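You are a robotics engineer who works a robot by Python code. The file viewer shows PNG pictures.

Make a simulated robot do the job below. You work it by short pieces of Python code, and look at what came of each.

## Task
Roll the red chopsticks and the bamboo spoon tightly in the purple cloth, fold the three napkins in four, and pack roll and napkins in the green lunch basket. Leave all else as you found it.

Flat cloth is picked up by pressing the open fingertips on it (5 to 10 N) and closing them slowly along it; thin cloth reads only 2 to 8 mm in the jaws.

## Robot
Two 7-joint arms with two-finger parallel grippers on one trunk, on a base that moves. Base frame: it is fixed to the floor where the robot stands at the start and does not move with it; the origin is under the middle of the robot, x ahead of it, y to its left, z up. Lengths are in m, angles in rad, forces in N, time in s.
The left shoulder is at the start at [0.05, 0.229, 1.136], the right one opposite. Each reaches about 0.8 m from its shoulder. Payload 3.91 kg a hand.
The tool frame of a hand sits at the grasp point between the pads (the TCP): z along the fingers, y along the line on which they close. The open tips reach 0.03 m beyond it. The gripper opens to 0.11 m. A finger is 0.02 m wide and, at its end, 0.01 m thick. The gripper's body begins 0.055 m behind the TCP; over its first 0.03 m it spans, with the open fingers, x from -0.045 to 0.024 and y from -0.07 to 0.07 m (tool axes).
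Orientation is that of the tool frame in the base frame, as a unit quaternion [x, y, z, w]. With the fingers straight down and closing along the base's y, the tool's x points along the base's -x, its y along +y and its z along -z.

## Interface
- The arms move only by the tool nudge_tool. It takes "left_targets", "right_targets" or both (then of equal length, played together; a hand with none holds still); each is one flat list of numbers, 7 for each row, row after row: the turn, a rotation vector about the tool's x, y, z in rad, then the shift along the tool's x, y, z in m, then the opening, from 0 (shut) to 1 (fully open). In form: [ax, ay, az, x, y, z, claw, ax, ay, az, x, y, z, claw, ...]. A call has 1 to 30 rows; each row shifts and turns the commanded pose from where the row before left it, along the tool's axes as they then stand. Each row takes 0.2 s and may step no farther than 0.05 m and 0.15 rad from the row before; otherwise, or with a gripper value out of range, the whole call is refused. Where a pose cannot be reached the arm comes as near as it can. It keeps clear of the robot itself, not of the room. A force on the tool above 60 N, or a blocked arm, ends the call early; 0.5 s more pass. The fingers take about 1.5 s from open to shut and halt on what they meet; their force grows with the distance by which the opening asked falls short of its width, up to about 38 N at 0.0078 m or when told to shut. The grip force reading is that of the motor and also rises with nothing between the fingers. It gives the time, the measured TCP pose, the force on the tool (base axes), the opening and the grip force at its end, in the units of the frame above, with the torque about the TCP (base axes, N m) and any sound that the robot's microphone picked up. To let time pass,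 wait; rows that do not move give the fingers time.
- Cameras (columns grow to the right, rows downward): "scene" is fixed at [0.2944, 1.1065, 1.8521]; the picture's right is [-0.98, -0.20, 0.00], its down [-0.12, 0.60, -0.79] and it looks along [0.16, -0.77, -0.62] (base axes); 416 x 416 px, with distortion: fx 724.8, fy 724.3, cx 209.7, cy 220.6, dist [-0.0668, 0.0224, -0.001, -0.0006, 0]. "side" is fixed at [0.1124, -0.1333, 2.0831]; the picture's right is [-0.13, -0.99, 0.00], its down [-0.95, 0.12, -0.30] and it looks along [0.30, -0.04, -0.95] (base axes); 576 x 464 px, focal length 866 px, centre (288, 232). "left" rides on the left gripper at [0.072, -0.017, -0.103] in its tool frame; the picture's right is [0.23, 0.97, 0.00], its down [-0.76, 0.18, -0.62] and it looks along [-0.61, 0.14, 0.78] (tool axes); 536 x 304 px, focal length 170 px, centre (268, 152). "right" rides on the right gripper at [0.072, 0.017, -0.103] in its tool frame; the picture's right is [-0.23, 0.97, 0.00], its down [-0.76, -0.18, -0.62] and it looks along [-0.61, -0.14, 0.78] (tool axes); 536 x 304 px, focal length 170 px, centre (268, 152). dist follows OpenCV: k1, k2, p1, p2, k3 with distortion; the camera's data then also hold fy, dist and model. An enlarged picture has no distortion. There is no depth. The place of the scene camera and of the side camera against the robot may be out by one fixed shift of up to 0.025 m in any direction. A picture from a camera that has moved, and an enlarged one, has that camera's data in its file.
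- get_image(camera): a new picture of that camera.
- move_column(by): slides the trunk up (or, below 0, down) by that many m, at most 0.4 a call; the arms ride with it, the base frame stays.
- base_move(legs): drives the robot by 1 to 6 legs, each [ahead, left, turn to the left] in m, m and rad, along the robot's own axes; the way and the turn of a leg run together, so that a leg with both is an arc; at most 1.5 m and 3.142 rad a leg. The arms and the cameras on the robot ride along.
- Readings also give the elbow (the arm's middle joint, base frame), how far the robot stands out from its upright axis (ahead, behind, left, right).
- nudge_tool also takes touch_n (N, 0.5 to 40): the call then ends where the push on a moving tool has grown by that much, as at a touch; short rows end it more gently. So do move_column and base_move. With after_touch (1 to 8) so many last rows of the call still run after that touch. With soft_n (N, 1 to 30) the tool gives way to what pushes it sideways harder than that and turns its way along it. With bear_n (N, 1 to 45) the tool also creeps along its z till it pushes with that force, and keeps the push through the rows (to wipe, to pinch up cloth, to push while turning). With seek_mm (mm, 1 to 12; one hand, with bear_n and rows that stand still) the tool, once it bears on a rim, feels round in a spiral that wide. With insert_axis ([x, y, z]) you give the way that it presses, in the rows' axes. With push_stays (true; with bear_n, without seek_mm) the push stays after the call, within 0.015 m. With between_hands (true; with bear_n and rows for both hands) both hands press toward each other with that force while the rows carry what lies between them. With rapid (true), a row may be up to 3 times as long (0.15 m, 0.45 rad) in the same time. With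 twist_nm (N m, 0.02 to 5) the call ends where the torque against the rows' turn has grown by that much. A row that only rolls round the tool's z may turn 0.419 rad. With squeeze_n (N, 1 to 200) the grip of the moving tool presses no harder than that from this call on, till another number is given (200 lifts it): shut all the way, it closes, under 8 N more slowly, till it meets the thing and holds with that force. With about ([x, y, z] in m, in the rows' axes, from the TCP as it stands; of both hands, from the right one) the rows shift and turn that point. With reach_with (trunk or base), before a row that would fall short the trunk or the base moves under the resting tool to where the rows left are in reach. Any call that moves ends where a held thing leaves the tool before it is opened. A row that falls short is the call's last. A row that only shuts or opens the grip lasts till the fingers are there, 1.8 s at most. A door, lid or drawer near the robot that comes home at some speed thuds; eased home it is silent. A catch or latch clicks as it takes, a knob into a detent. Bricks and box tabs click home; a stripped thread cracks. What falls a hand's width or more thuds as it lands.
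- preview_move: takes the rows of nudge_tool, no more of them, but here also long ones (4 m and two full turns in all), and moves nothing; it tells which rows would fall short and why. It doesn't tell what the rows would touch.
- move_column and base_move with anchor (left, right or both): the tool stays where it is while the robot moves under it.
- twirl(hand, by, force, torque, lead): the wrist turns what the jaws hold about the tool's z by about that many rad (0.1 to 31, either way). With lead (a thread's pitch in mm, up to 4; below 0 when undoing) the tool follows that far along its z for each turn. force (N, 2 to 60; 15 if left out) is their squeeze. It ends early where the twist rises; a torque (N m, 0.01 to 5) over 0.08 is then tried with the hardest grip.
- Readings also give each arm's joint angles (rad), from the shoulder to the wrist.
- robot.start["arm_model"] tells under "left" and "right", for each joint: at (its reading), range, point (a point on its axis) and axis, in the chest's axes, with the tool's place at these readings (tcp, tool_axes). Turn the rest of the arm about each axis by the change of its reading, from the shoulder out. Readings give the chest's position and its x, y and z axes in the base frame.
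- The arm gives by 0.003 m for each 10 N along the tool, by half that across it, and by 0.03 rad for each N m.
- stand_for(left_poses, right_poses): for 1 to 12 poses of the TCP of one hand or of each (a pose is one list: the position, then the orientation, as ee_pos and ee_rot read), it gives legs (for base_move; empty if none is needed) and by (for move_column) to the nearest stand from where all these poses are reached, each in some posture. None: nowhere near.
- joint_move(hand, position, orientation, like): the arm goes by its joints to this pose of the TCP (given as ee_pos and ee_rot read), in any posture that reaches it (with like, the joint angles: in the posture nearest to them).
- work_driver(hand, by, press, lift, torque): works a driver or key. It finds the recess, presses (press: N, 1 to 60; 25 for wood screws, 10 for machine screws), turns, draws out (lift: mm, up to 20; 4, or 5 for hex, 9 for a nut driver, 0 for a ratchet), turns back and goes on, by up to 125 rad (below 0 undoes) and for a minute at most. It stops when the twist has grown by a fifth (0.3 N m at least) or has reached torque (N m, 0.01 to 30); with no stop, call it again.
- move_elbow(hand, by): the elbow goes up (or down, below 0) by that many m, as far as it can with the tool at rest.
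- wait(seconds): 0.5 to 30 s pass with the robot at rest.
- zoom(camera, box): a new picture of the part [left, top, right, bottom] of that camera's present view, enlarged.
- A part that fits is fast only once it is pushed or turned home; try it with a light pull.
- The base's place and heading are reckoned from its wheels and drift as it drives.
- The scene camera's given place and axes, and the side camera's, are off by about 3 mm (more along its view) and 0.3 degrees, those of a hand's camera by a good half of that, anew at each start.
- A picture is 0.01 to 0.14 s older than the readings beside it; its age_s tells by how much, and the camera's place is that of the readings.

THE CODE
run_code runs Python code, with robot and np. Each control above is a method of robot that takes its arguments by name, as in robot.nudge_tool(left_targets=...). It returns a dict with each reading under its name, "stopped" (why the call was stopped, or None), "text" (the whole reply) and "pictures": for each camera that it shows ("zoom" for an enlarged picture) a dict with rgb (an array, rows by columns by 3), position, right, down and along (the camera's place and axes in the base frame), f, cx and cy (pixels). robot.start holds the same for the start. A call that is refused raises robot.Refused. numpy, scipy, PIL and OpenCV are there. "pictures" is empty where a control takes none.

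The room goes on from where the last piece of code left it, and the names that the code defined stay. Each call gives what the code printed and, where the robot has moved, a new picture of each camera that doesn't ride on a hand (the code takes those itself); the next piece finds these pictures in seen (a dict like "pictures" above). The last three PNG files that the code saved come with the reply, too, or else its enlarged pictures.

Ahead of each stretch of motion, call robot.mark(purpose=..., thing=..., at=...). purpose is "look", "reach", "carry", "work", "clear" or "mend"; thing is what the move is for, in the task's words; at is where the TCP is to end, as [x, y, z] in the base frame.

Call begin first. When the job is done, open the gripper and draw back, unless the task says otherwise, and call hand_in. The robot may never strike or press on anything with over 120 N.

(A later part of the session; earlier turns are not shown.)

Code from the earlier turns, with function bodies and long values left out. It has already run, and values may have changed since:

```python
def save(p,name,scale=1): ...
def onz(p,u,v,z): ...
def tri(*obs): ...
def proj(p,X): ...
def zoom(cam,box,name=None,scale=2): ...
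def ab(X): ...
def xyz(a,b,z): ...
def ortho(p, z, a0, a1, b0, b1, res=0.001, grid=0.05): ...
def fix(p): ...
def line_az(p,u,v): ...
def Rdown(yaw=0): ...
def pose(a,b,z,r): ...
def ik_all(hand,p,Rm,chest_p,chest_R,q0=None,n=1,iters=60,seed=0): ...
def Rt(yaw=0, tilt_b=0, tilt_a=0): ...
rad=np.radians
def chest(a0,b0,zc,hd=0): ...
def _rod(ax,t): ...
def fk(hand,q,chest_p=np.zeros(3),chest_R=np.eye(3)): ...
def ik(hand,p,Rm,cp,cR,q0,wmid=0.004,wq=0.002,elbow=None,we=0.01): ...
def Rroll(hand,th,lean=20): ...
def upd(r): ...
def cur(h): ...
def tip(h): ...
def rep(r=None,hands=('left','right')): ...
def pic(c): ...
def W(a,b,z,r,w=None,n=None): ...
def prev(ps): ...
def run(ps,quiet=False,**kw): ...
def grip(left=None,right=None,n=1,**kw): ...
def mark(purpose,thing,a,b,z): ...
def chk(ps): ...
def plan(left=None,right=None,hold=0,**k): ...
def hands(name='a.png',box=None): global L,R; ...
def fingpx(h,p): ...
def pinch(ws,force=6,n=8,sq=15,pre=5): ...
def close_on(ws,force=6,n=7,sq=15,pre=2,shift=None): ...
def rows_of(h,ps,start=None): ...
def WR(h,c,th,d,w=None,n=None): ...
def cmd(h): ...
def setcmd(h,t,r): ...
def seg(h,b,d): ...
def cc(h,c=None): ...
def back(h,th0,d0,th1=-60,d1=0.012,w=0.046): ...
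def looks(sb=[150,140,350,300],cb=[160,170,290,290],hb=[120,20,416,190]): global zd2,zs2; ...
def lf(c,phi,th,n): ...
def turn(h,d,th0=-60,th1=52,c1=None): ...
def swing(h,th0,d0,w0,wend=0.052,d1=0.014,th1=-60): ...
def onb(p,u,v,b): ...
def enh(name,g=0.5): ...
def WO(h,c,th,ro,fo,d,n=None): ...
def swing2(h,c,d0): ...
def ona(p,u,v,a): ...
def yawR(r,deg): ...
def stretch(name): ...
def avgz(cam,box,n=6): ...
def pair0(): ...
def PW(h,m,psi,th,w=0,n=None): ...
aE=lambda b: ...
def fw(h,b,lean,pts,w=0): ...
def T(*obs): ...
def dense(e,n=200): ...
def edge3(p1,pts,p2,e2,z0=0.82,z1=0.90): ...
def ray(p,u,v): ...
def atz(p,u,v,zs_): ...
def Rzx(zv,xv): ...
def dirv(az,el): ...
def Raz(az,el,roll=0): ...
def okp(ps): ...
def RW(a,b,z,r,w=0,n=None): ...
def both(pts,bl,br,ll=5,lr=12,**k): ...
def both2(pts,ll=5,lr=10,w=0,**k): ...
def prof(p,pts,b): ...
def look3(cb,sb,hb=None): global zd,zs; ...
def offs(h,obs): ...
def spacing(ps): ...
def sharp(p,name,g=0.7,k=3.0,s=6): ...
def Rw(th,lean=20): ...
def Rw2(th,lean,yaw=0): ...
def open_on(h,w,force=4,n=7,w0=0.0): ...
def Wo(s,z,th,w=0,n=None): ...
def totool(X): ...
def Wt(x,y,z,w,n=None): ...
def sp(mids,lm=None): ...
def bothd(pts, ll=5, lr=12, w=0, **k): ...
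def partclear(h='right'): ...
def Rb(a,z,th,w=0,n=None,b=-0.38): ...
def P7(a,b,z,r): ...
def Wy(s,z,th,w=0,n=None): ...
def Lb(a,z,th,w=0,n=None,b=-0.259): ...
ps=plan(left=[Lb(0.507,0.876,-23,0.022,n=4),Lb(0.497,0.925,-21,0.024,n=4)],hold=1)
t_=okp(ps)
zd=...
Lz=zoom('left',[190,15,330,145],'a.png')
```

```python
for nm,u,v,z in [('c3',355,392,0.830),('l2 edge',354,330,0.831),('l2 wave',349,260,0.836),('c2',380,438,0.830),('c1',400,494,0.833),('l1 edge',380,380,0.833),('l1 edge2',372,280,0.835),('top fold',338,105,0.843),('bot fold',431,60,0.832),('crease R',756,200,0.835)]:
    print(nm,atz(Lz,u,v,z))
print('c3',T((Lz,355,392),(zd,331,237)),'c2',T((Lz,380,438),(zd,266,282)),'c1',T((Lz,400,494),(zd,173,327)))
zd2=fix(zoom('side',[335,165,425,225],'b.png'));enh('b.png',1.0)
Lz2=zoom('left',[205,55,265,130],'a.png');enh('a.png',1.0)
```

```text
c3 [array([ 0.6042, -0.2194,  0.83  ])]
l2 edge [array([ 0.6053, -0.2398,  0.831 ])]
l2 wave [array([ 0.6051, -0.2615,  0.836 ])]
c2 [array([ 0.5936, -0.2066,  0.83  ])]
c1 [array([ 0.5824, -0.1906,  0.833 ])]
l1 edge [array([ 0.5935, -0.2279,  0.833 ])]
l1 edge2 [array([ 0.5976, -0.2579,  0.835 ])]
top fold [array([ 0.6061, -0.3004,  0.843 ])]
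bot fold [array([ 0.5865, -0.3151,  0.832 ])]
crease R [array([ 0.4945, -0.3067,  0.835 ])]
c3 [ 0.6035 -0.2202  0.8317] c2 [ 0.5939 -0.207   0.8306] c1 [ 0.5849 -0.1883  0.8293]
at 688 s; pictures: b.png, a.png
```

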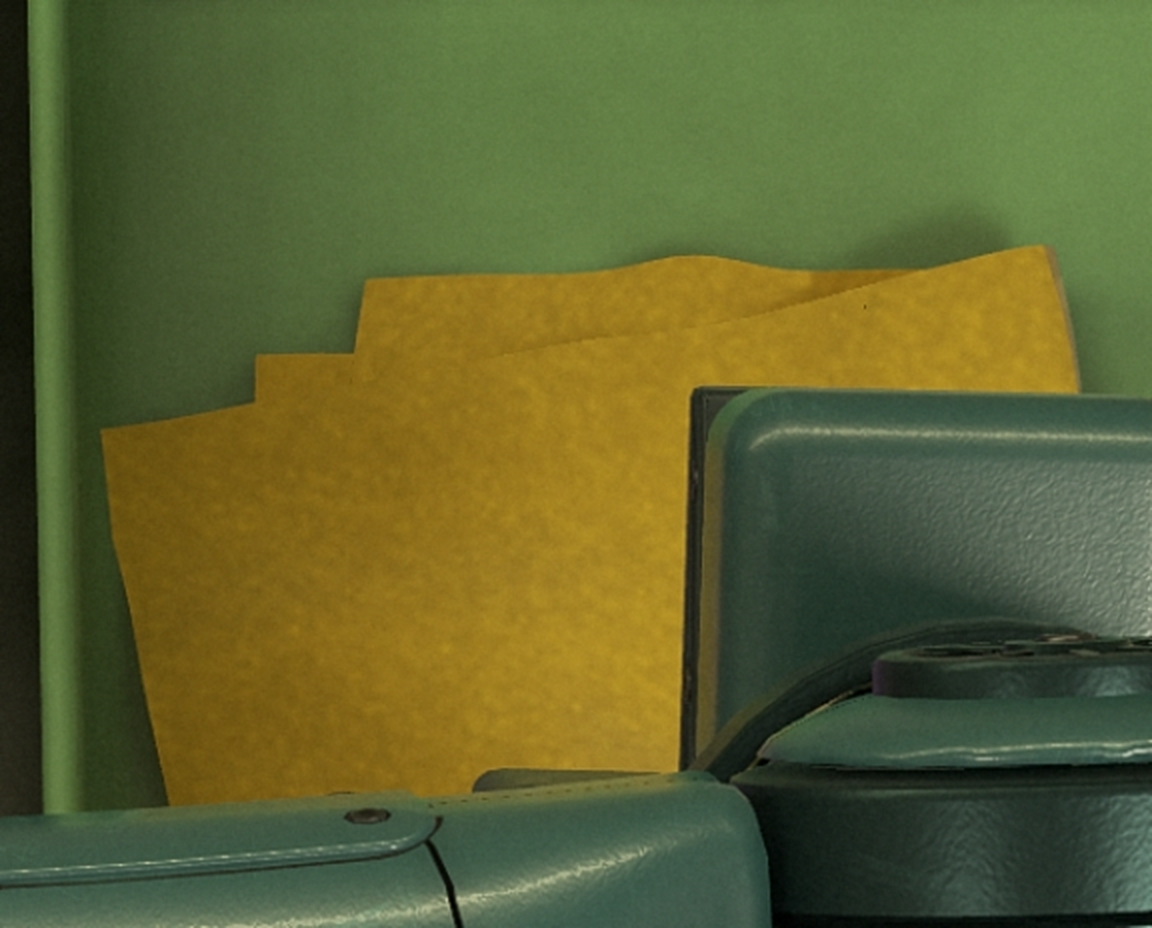

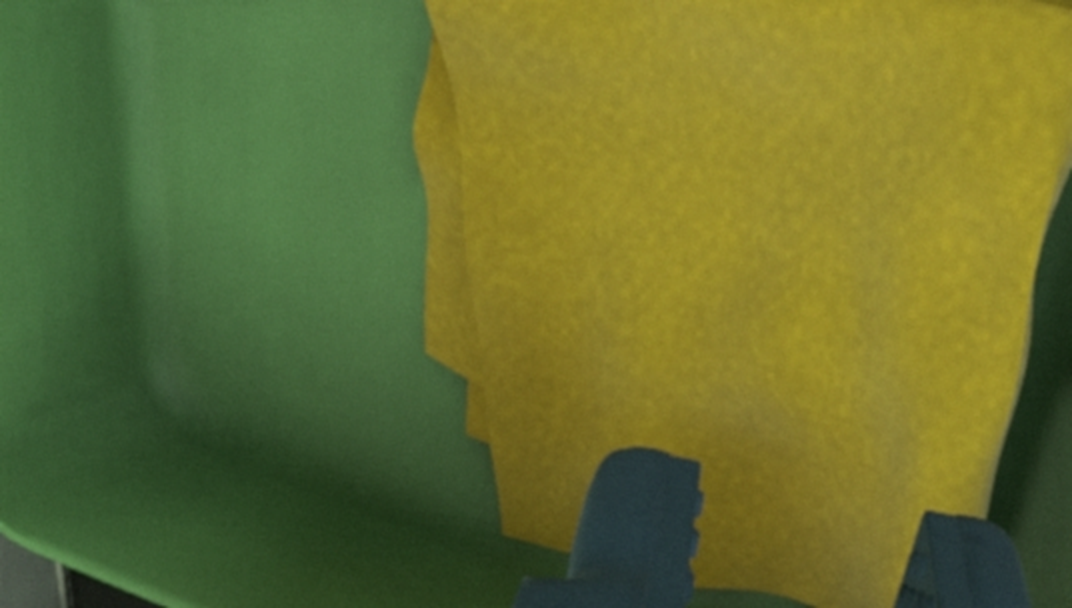

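```python
mark('work','yellow napkin',0.608,-0.215,0.864)
rS=Rroll('left',-12,0)
ps=plan(left=[W(0.56,-0.245,0.91,Rroll('left',-16,0),0.0224),W(0.608,-0.232,0.872,rS,0.0224),W(0.6175,-0.231,0.841,rS,0.0224)],ease=True,dl=0.02,hold=1)
t_=okp(ps);print(len(ps['left']),t_[:300])
if t_.startswith('every'):
    r=run(ps)
    Lz=zoom('left',[215,60,335,160],'a.png');enh('a.png',0.9)
    zs=fix(zoom('scene',[190,125,280,205],'c.png'));enh('c.png',0.8)
    zd=fix(zoom('side',[330,130,450,230],'b.png'));enh('b.png',0.9)
```

```text
11 every row is in reach
t 690.7 stopped: None
  left tip [ 0.617  -0.2305  0.8409] x [ 0.01 -1.    0.01] z [ 0.21 -0.   -0.98] w 0.0224 gf 0.1 F [-1.3, -0.2, -0.8] 
      q [1.72, 0.26, -1.68, 1.11, -1.59, 1.46, -0.51] elbow [0.4  0.02 1.05]
   ["left joints allow a turn about the tool's z of: [2.443, -3.491]"]
at 691 s; pictures: scene, side, a.png, c.png, b.png
```

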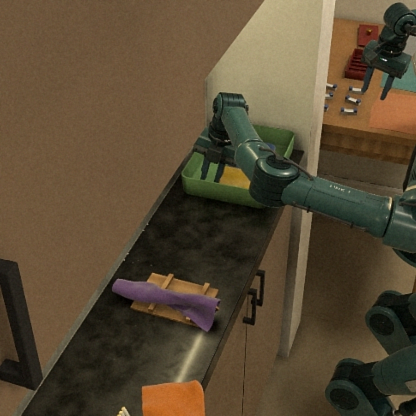

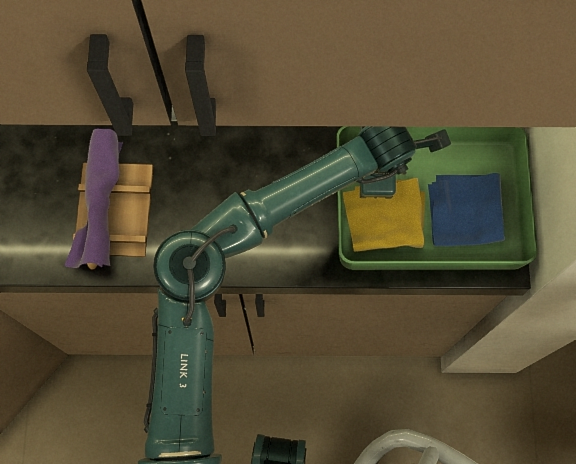

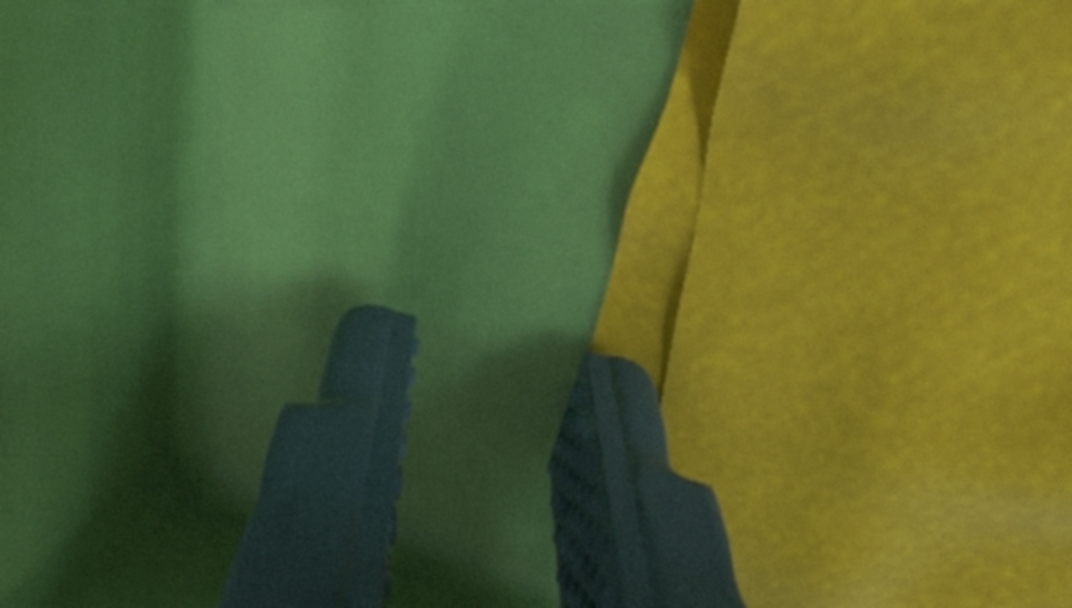

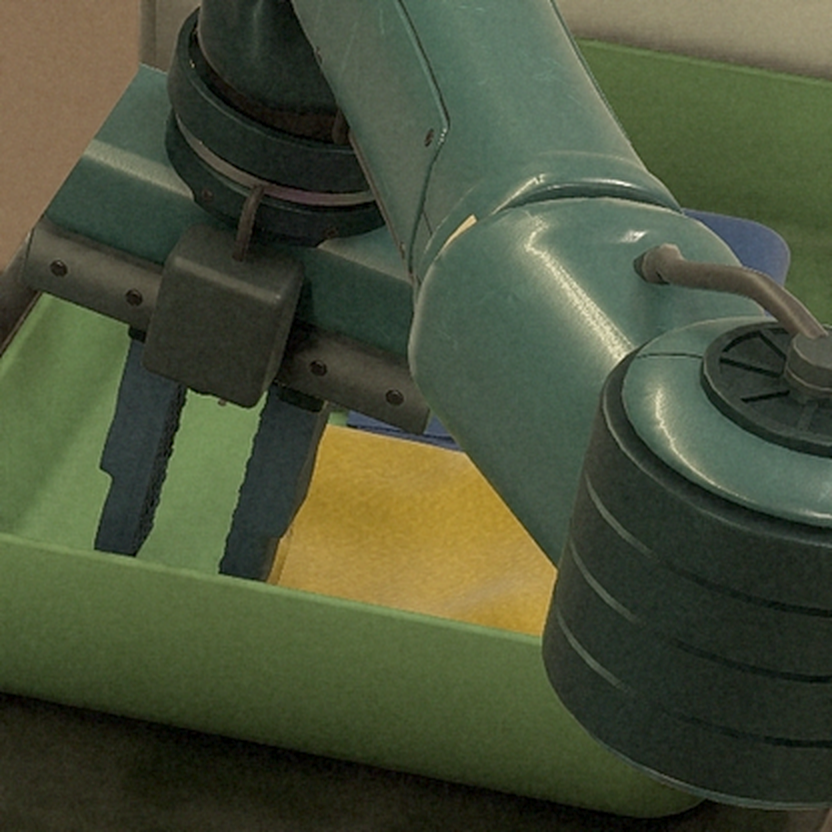

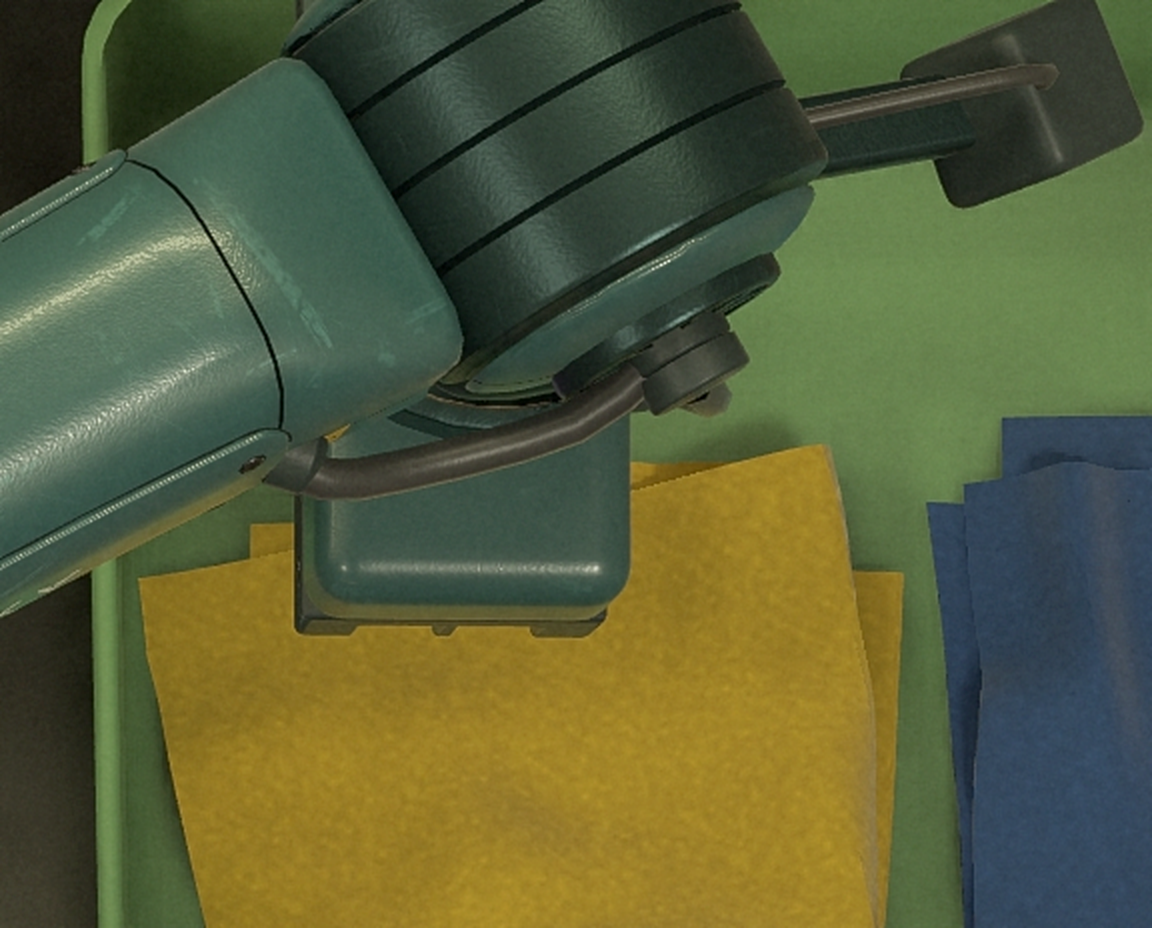

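```python
w_=0.0224/0.11
rows=[0,0,0,0,0,0.002,w_]*2+[0,0,0,0,0,0,w_]*3+[0,0,0,-0.0027,0.0004,0,w_]*6+[0,0,0,0,0,0,w_]
r=upd(robot.nudge_tool(left_targets=rows,bear_n=3));rep(r,('left',))
Lz=zoom('left',[215,60,335,160],'a.png');enh('a.png',0.9)
zd=fix(zoom('side',[330,150,460,270],'b.png'));enh('b.png',0.9)
```

```text
t 693.3 stopped: None
  left tip [ 0.6159 -0.2166  0.8341] x [ 0.   -1.    0.01] z [ 0.21 -0.01 -0.98] w 0.0222 gf 0.0 F [-0.8, -2.6, 3.0] 
      q [1.72, 0.3, -1.69, 1.17, -1.6, 1.45, -0.5] elbow [0.4  0.04 1.05]
   ["left joints allow a turn about the tool's z of: [2.443, -3.491]"]
at 693 s; pictures: scene, side, a.png, b.png
```

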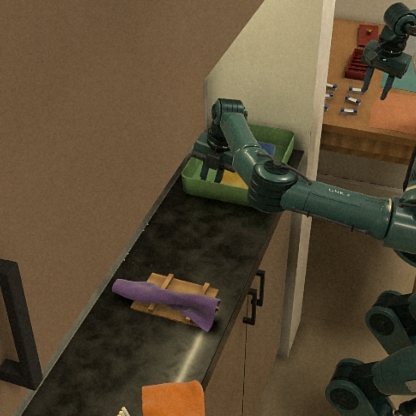

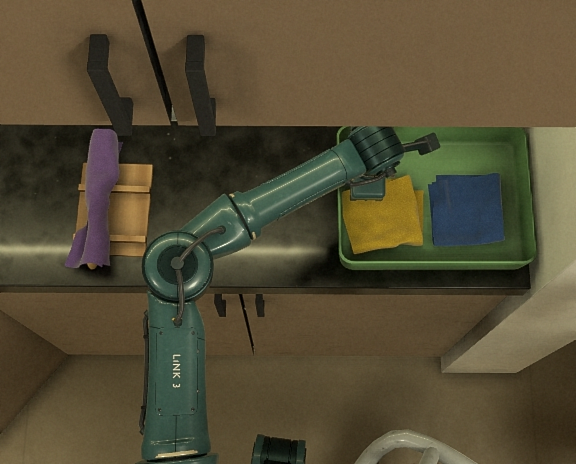

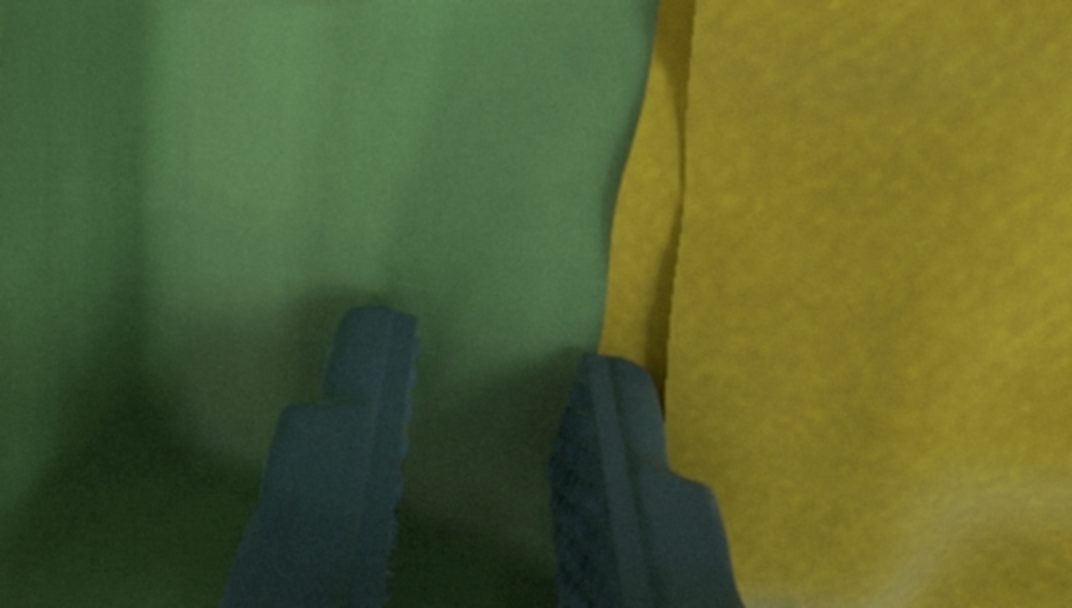

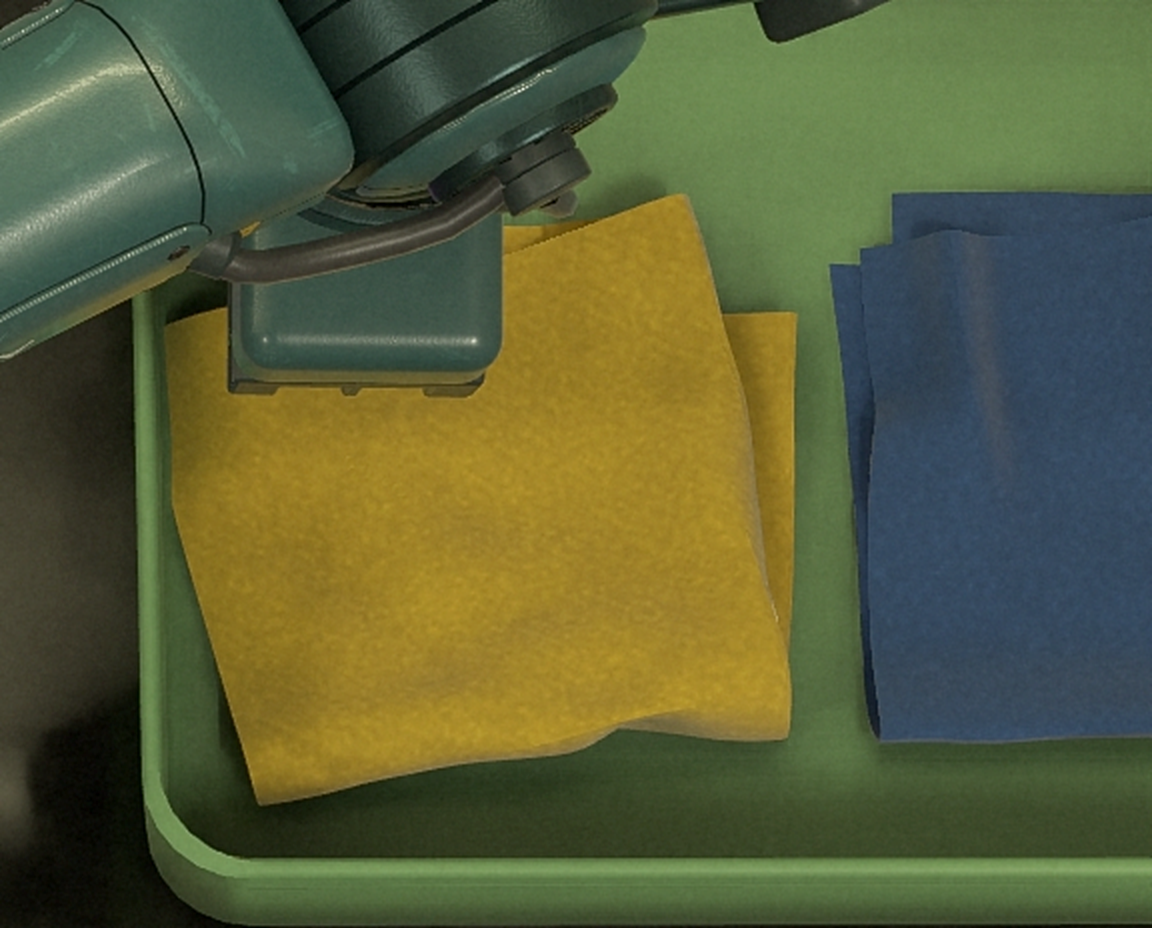

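```python
mark('clear','yellow napkin',0.56,-0.15,0.99)
ps=plan(left=[W(0.617,-0.217,0.85,rS,0.0224,n=2),W(0.61,-0.217,0.885,rS,0.0224,n=2),W(0.585,-0.21,0.93,Rroll('left',-16,0),0.0224,n=3)],hold=1)
t_=okp(ps);print(len(ps['left']),t_[:300])
if t_.startswith('every'):
    r=run(ps)
    Lz=zoom('left',[215,15,375,145],'a.png');enh('a.png',0.9)
    zs=fix(zoom('scene',[190,125,280,205],'c.png'));enh('c.png',0.8)
    zd=fix(zoom('side',[330,150,460,270],'b.png'));enh('b.png',0.9)
```

```text
10 every row is in reach
t 695.6 stopped: None
  left tip [ 0.5856 -0.208   0.9286] x [ 0. -1. -0.] z [ 0.27  0.   -0.96] w 0.0224 gf 0.1 F [-0.9, -0.2, -1.5] 
      q [1.88, 0.37, -1.63, 1.33, -1.56, 1.58, -0.41] elbow [0.39 0.06 1.1 ]
   ["left joints allow a turn about the tool's z of: [2.443, -3.316]"]
at 696 s; pictures: scene, side, a.png, c.png, b.png
```

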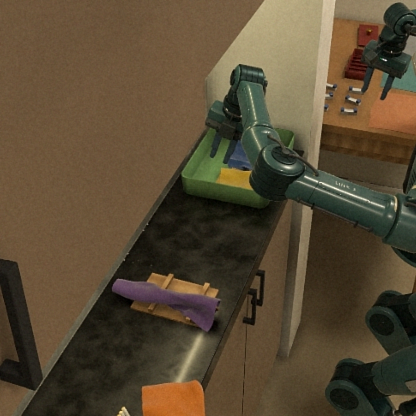

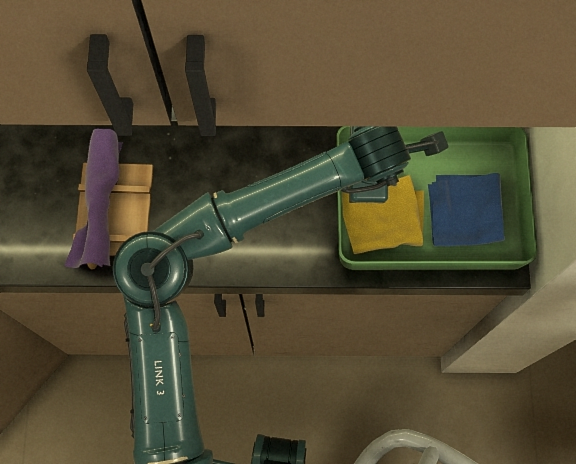

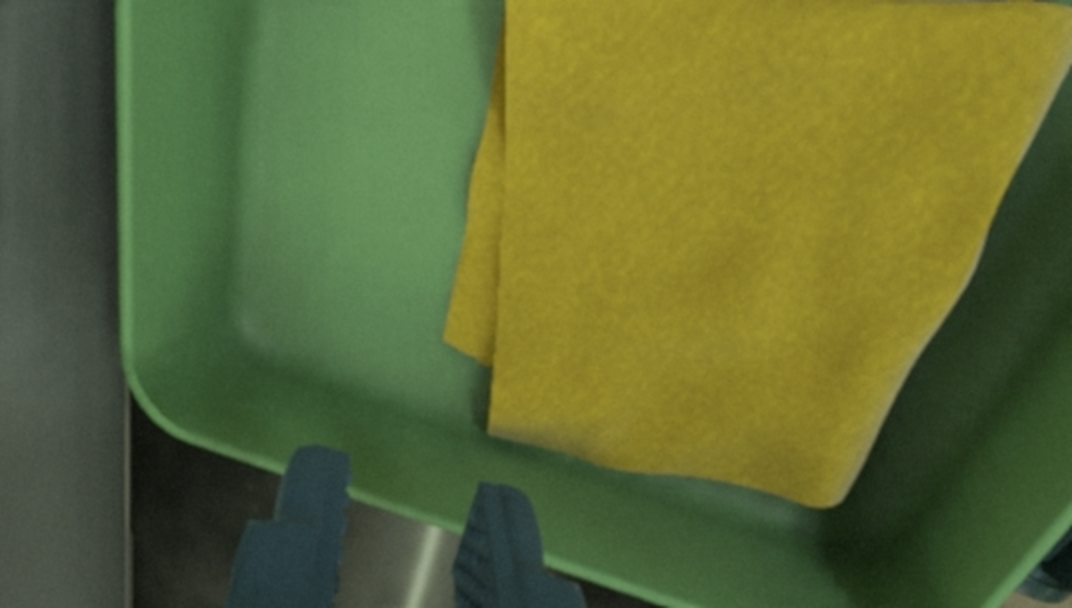

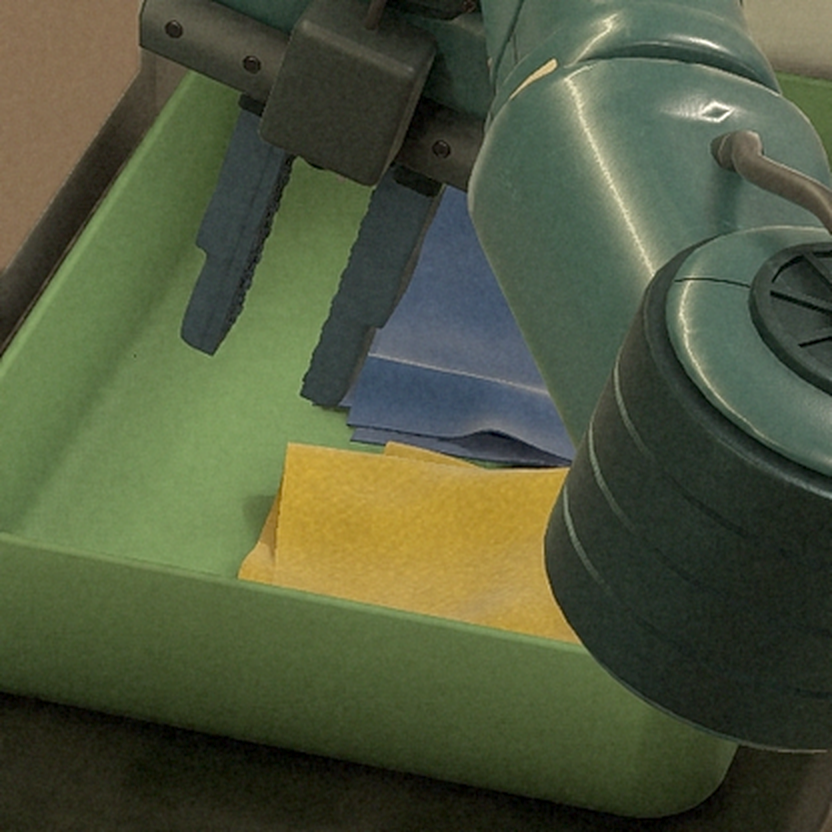

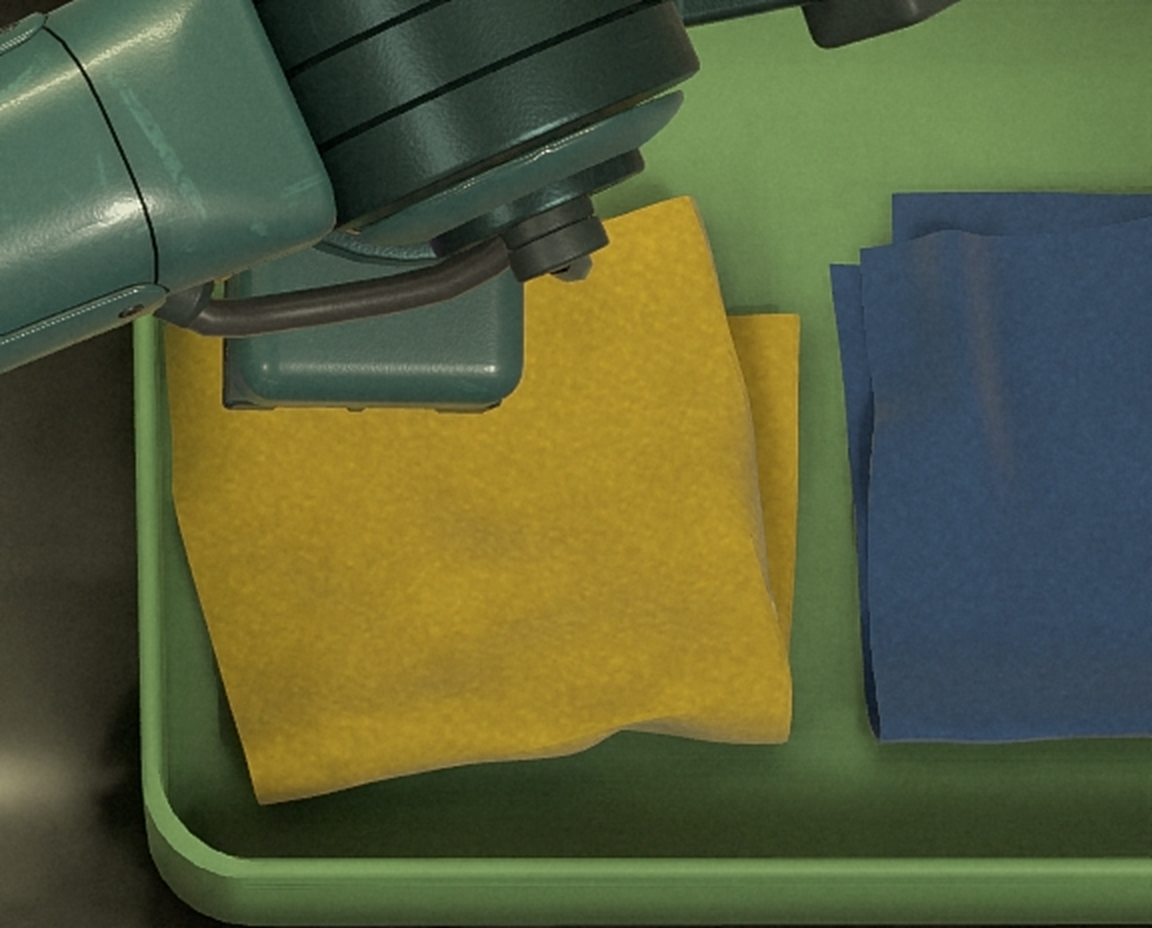

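```python
print('c3',atz(Lz,444,341,0.831),'c1',atz(Lz,488,434,[0.835,0.84,0.845]))
print('top fold',atz(zd,692,197,0.843),'bot fold',atz(zd,799,314,0.831),'crease L',atz(zd,260,803,0.835),'crease R',atz(zd,790,742,0.835))
```

```text
c3 [array([ 0.604 , -0.2092,  0.831 ])] c1 [array([ 0.5835, -0.1888,  0.835 ]), array([ 0.5831, -0.1908,  0.84  ]), array([ 0.5827, -0.1929,  0.845 ])]
top fold [array([ 0.608 , -0.2915,  0.843 ])] bot fold [array([ 0.5875, -0.3136,  0.831 ])] crease L [array([ 0.4847, -0.2032,  0.835 ])] crease R [array([ 0.4971, -0.3071,  0.835 ])]
at 696 s; pictures: none, as the robot has not moved
```

```python
mark('reach','orange napkin',0.414,0.405,0.85)
ps=plan(left=[W(0.55,-0.12,0.96,Rroll('left',-20,0),0.03),W(0.48,0.08,0.965,yawR(Rroll('left',-28,0),6),0.045),W(0.42,0.28,0.94,yawR(Rroll('left',-37,0),14),0.056),Wo(-0.04,0.89,-43,0.058)],ease=True,dl=0.035,hold=1)
t_=okp(ps);print(len(ps['left']),t_[:300])
if t_.startswith('every'):
    r=run(ps)
    Lz=zoom('left',[190,20,350,160],'a.png');enh('a.png',0.9)
    zs=fix(zoom('scene',[130,336,230,416],'c.png'));enh('c.png',0.85)
    zd=fix(zoom('side',[325,110,550,290],'b.png'));enh('b.png',0.85)
```

```text
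22 every row is in reach
t 700.2 stopped: None
  left tip [0.4006 0.402  0.8911] x [ 0.31 -0.95 -0.  ] z [ 0.65  0.21 -0.73] w 0.057 gf 0.0 F [-1.3, -1.1, -1.8] 
      q [2.17, 2.26, -1.62, 1.96, -1.9, 1.35, -1.42] elbow [0.   0.3  0.91]
   ["left joints allow a turn about the tool's z of: [1.571, -4.538]"]
at 700 s; pictures: scene, side, a.png, c.png, b.png
```

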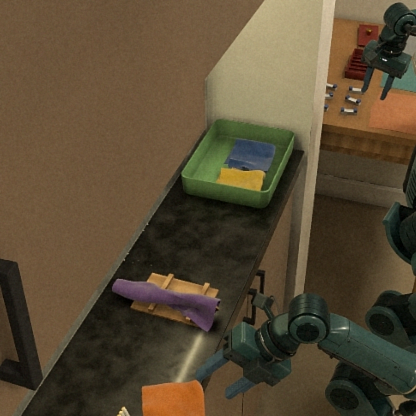

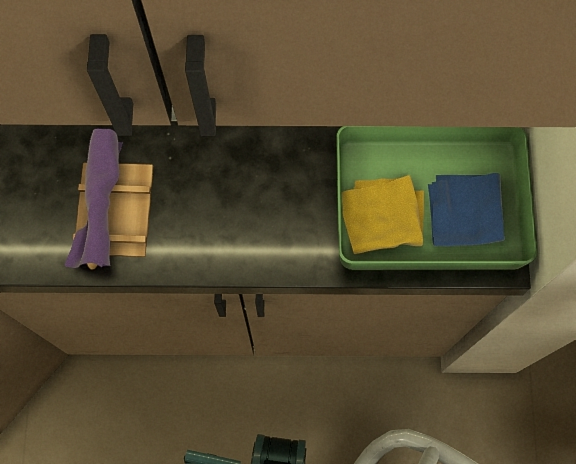

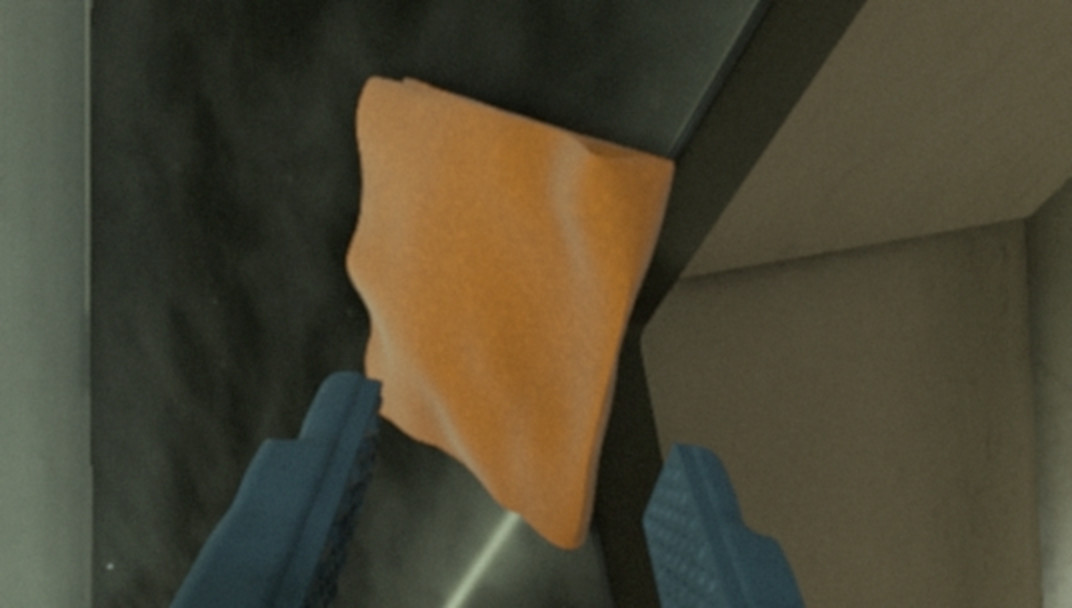

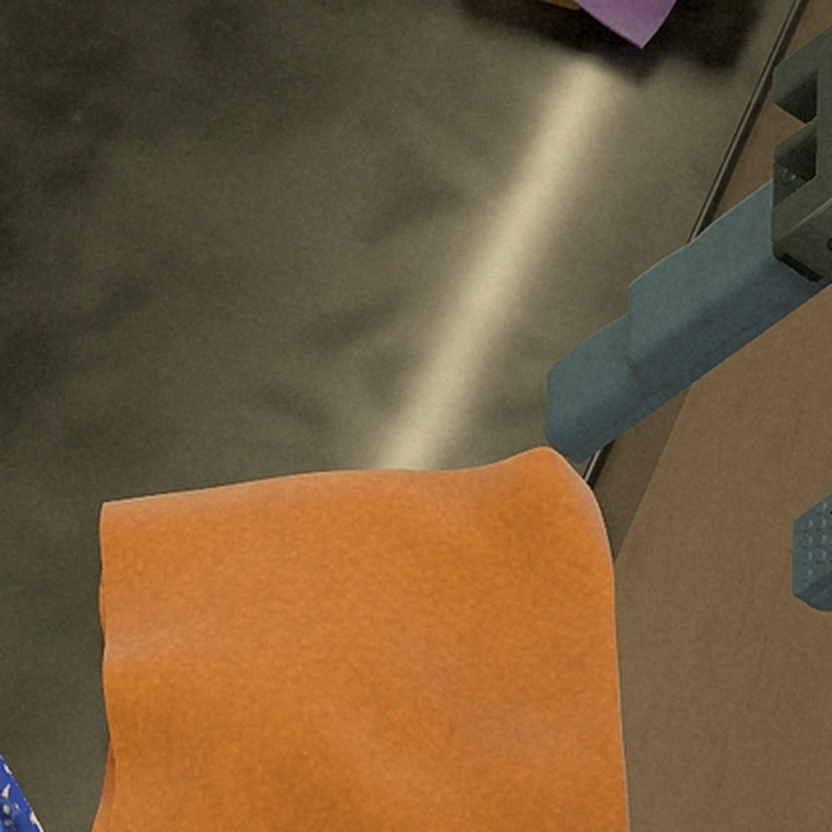

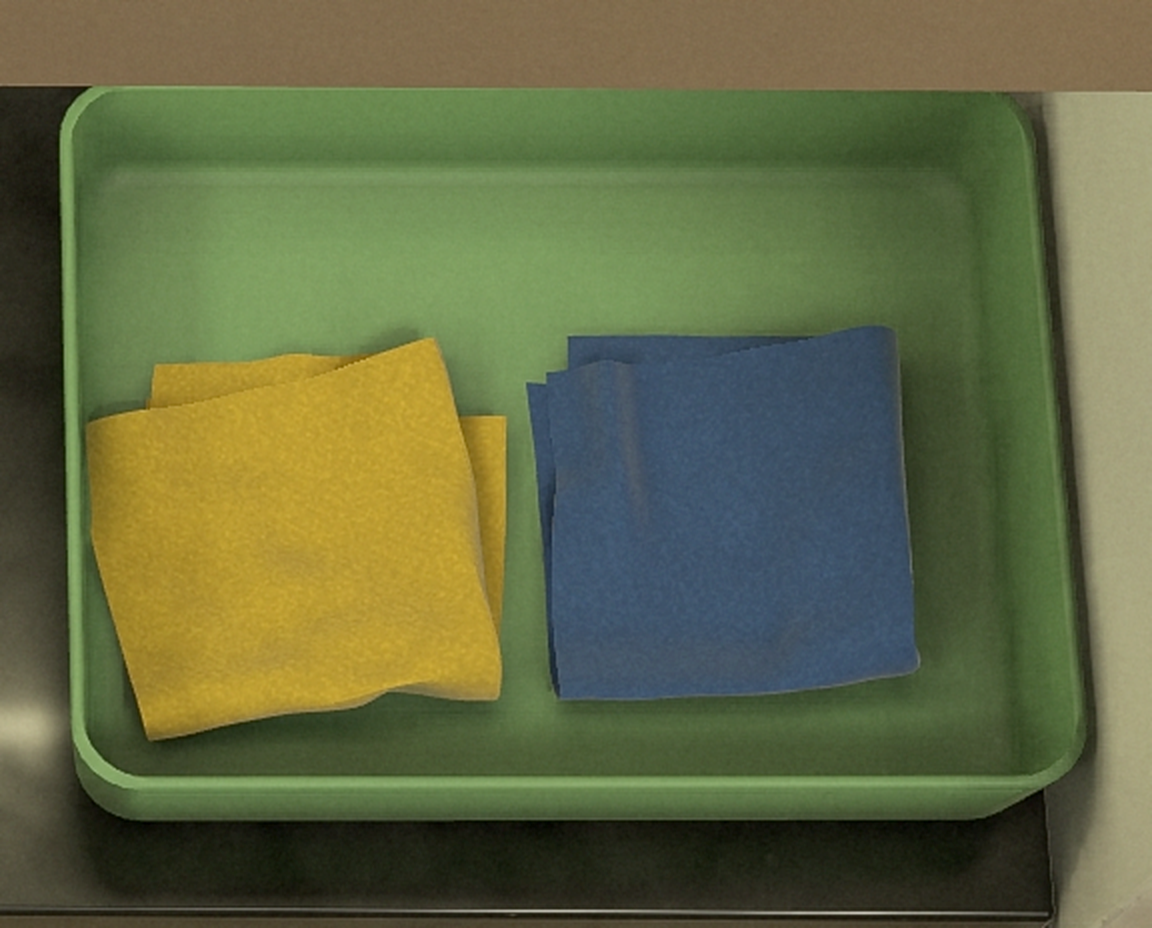

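```python
for nm,u,v,z in [('crease R',673,162,0.831),('crease',640,285,0.832),('crease',618,360,0.832),('crease',600,440,0.832),('crease L',583,540,0.832),('front edge',720,70,0.826),('front edge',678,148,0.826),('diag top',596,530,0.826),('diag top',612,600,0.826),('far R',365,80,0.835),('far L',380,412,0.83)]:
    print(nm,atz(Lz,u,v,z))
print(edge3(zs,[(608,560),(617,680),(626,820)],Lz,[(673,162),(655,230),(640,285),(618,360),(600,440),(583,540)],0.81,0.86))
print(atz(zs,720,160,0.826))
```

```text
crease R [array([0.4382, 0.3631, 0.831 ])]
crease [array([0.4277, 0.3888, 0.832 ])]
crease [array([0.421 , 0.4077, 0.832 ])]
crease [array([0.4115, 0.4293, 0.832 ])]
crease L [array([0.3963, 0.459 , 0.832 ])]
front edge [array([0.4427, 0.3445, 0.826 ])]
front edge [array([0.4417, 0.3617, 0.826 ])]
diag top [array([0.3968, 0.4574, 0.826 ])]
diag top [array([0.3776, 0.4713, 0.826 ])]
far R [array([0.5392, 0.4051, 0.835 ])]
far L [array([0.4906, 0.4979, 0.83  ])]
(608, 560) [0.4206 0.3858 0.8445] 0.4
(617, 680) [0.4085 0.4151 0.8455] 0.2
(626, 820) [0.3964 0.4447 0.842 ] 0.5
[[0.4205738  0.38580497 0.8445    ]
 [0.40849877 0.41508847 0.8455    ]
 [0.39641323 0.44469161 0.842     ]]
[array([0.4384, 0.2557, 0.826 ])]
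at 700 s; pictures: none, as the robot has not moved
```

```python
uo=np.array([np.cos(rad(23)),np.sin(rad(23))]);Po=np.array([0.439,0.416])
def Wo(s,z,th,w=0,n=None):
    q=Po+s*uo;return W(q[0],q[1],z,yawR(Rroll('left',th,0),23),w,n)
ps=plan(left=[Wo(-0.038,0.86,-48,0.058,n=3),Wo(-0.032,0.84,-53,0.058,n=3),Wo(-0.014,0.835,-57,0.056,n=3),Wo(-0.001,0.835,-58,0.05,n=3)],hold=1)
t_=okp(ps);print(len(ps['left']),t_[:300])
if t_.startswith('every'):
    r=run(ps)
    Lz=zoom('left',[190,20,350,160],'a.png');enh('a.png',0.9)
    zs=fix(zoom('scene',[150,346,250,416],'c.png'));enh('c.png',0.85)
```

```text
15 every row is in reach
t 703.4 stopped: None
  left tip [0.4385 0.4154 0.8349] x [ 0.39 -0.92  0.  ] z [ 0.78  0.33 -0.53] w 0.0495 gf 0.1 F [-1.2, -1.8, -1.9] 
      q [2.3, 2.4, -1.95, 1.99, -2.23, 0.92, -1.31] elbow [-0.01  0.27  0.86]
   ["left joints allow a turn about the tool's z of: [2.967, -4.538]"]
at 703 s; pictures: scene, side, a.png, c.png
```

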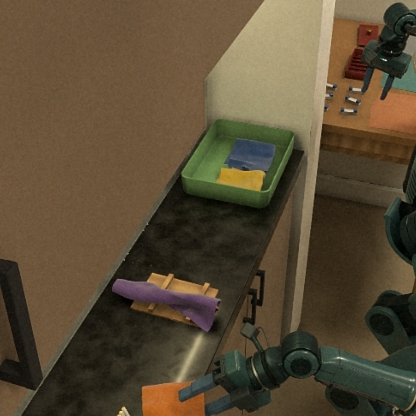

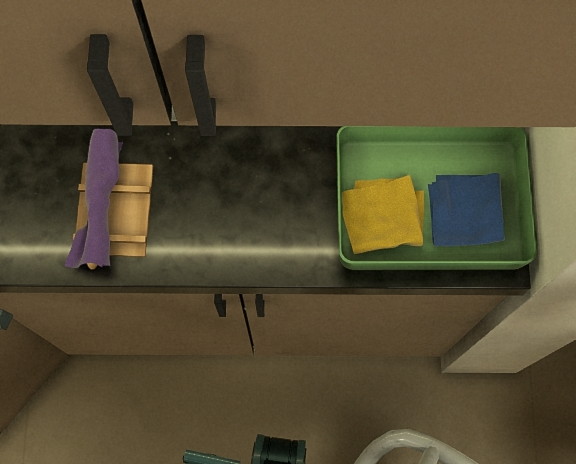

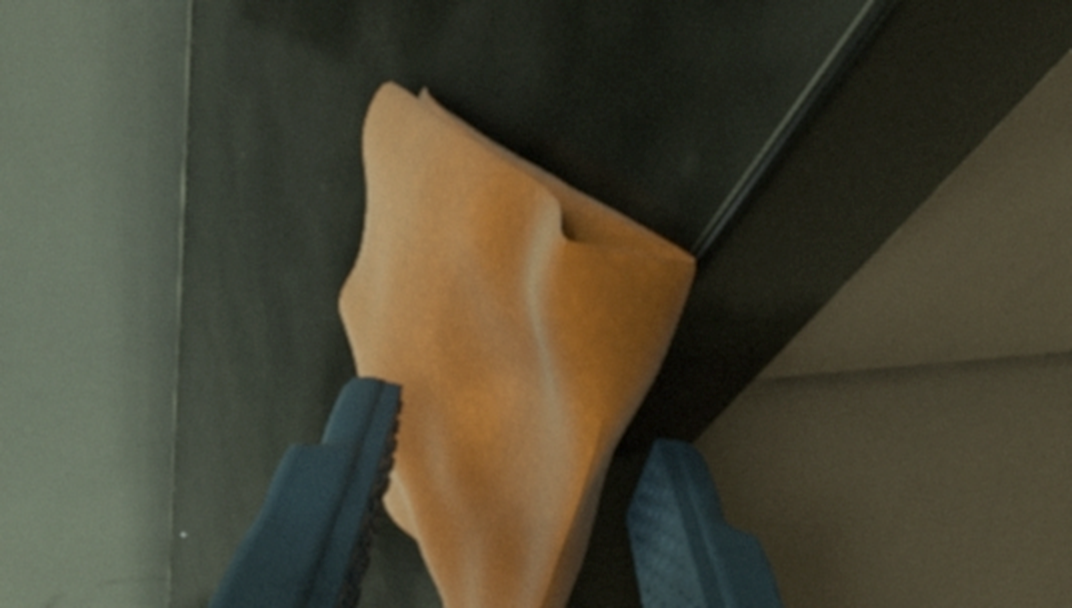

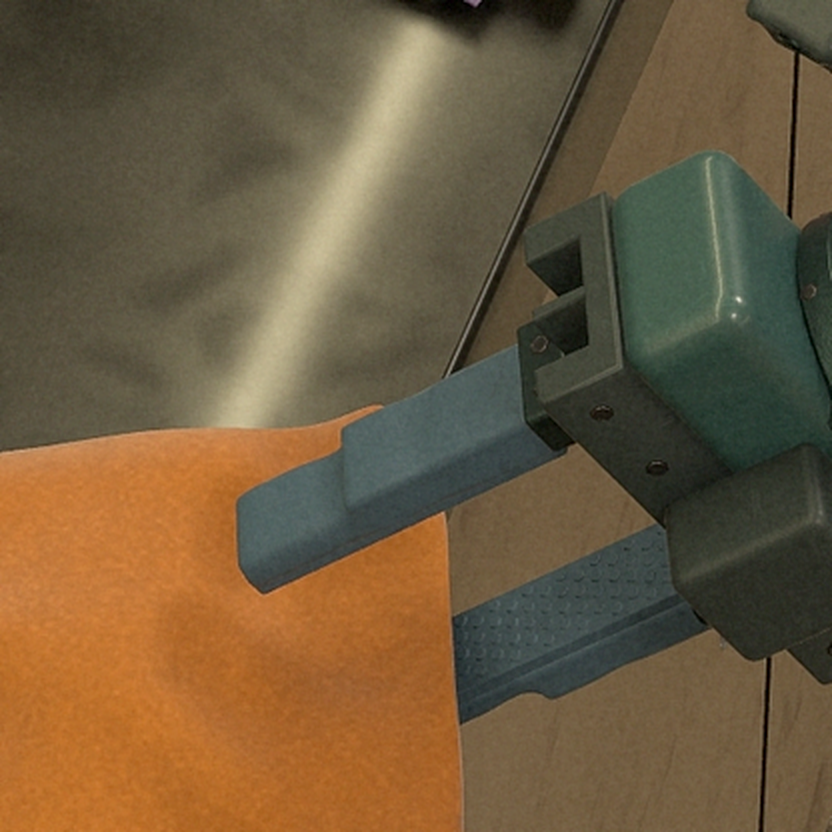

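```python
ps=plan(left=[Wo(0.0,0.836,-58,0.028,n=3),Wo(0.001,0.837,-58,0.0,n=4)],hold=3)
r=run(ps,squeeze_n=20)
Lz=zoom('left',[190,20,350,160],'b.png')
if r['left_grip_width']>0.0021:
    mark('carry','orange napkin',0.508,-0.37,0.882)
    ps=plan(left=[Wo(0.018,0.867,-52,n=4),Wo(0.04,0.90,-45,n=3),Wo(0.052,0.93,-38,n=3),Wo(0.055,0.96,-32,n=2)],hold=1)
    t_=okp(ps);print(t_[:200])
    if t_.startswith('every'): r=run(ps)
Lz=zoom('left',[190,20,350,160],'a.png')
zs=fix(zoom('scene',[110,326,200,416],'c.png'));enh('c.png',0.85)
```

```text
t 707.8 stopped: None
  left tip [0.4401 0.4154 0.8373] x [ 0.39 -0.92 -0.01] z [ 0.78  0.33 -0.53] w 0.0029 gf 20.1 F [-1.1, -1.6, -2.1] 
      q [2.3, 2.39, -1.95, 1.99, -2.24, 0.92, -1.3] elbow [-0.01  0.27  0.86]
   ["left joints allow a turn about the tool's z of: [2.967, -4.538]"]
every row is in reach
t 711.1 stopped: None
  left tip [0.4887 0.4386 0.959 ] x [ 0.39 -0.92  0.  ] z [ 0.48  0.2  -0.85] w 0.0029 gf 19.5 F [-1.0, -1.1, -1.4] 
      q [2.28, 1.74, -1.67, 1.42, -1.92, 1.61, -1.38] elbow [0.14 0.33 0.99]
   ["left joints allow a turn about the tool's z of: [1.571, -4.363]"]
at 711 s; pictures: scene, side, b.png, a.png, c.png
```

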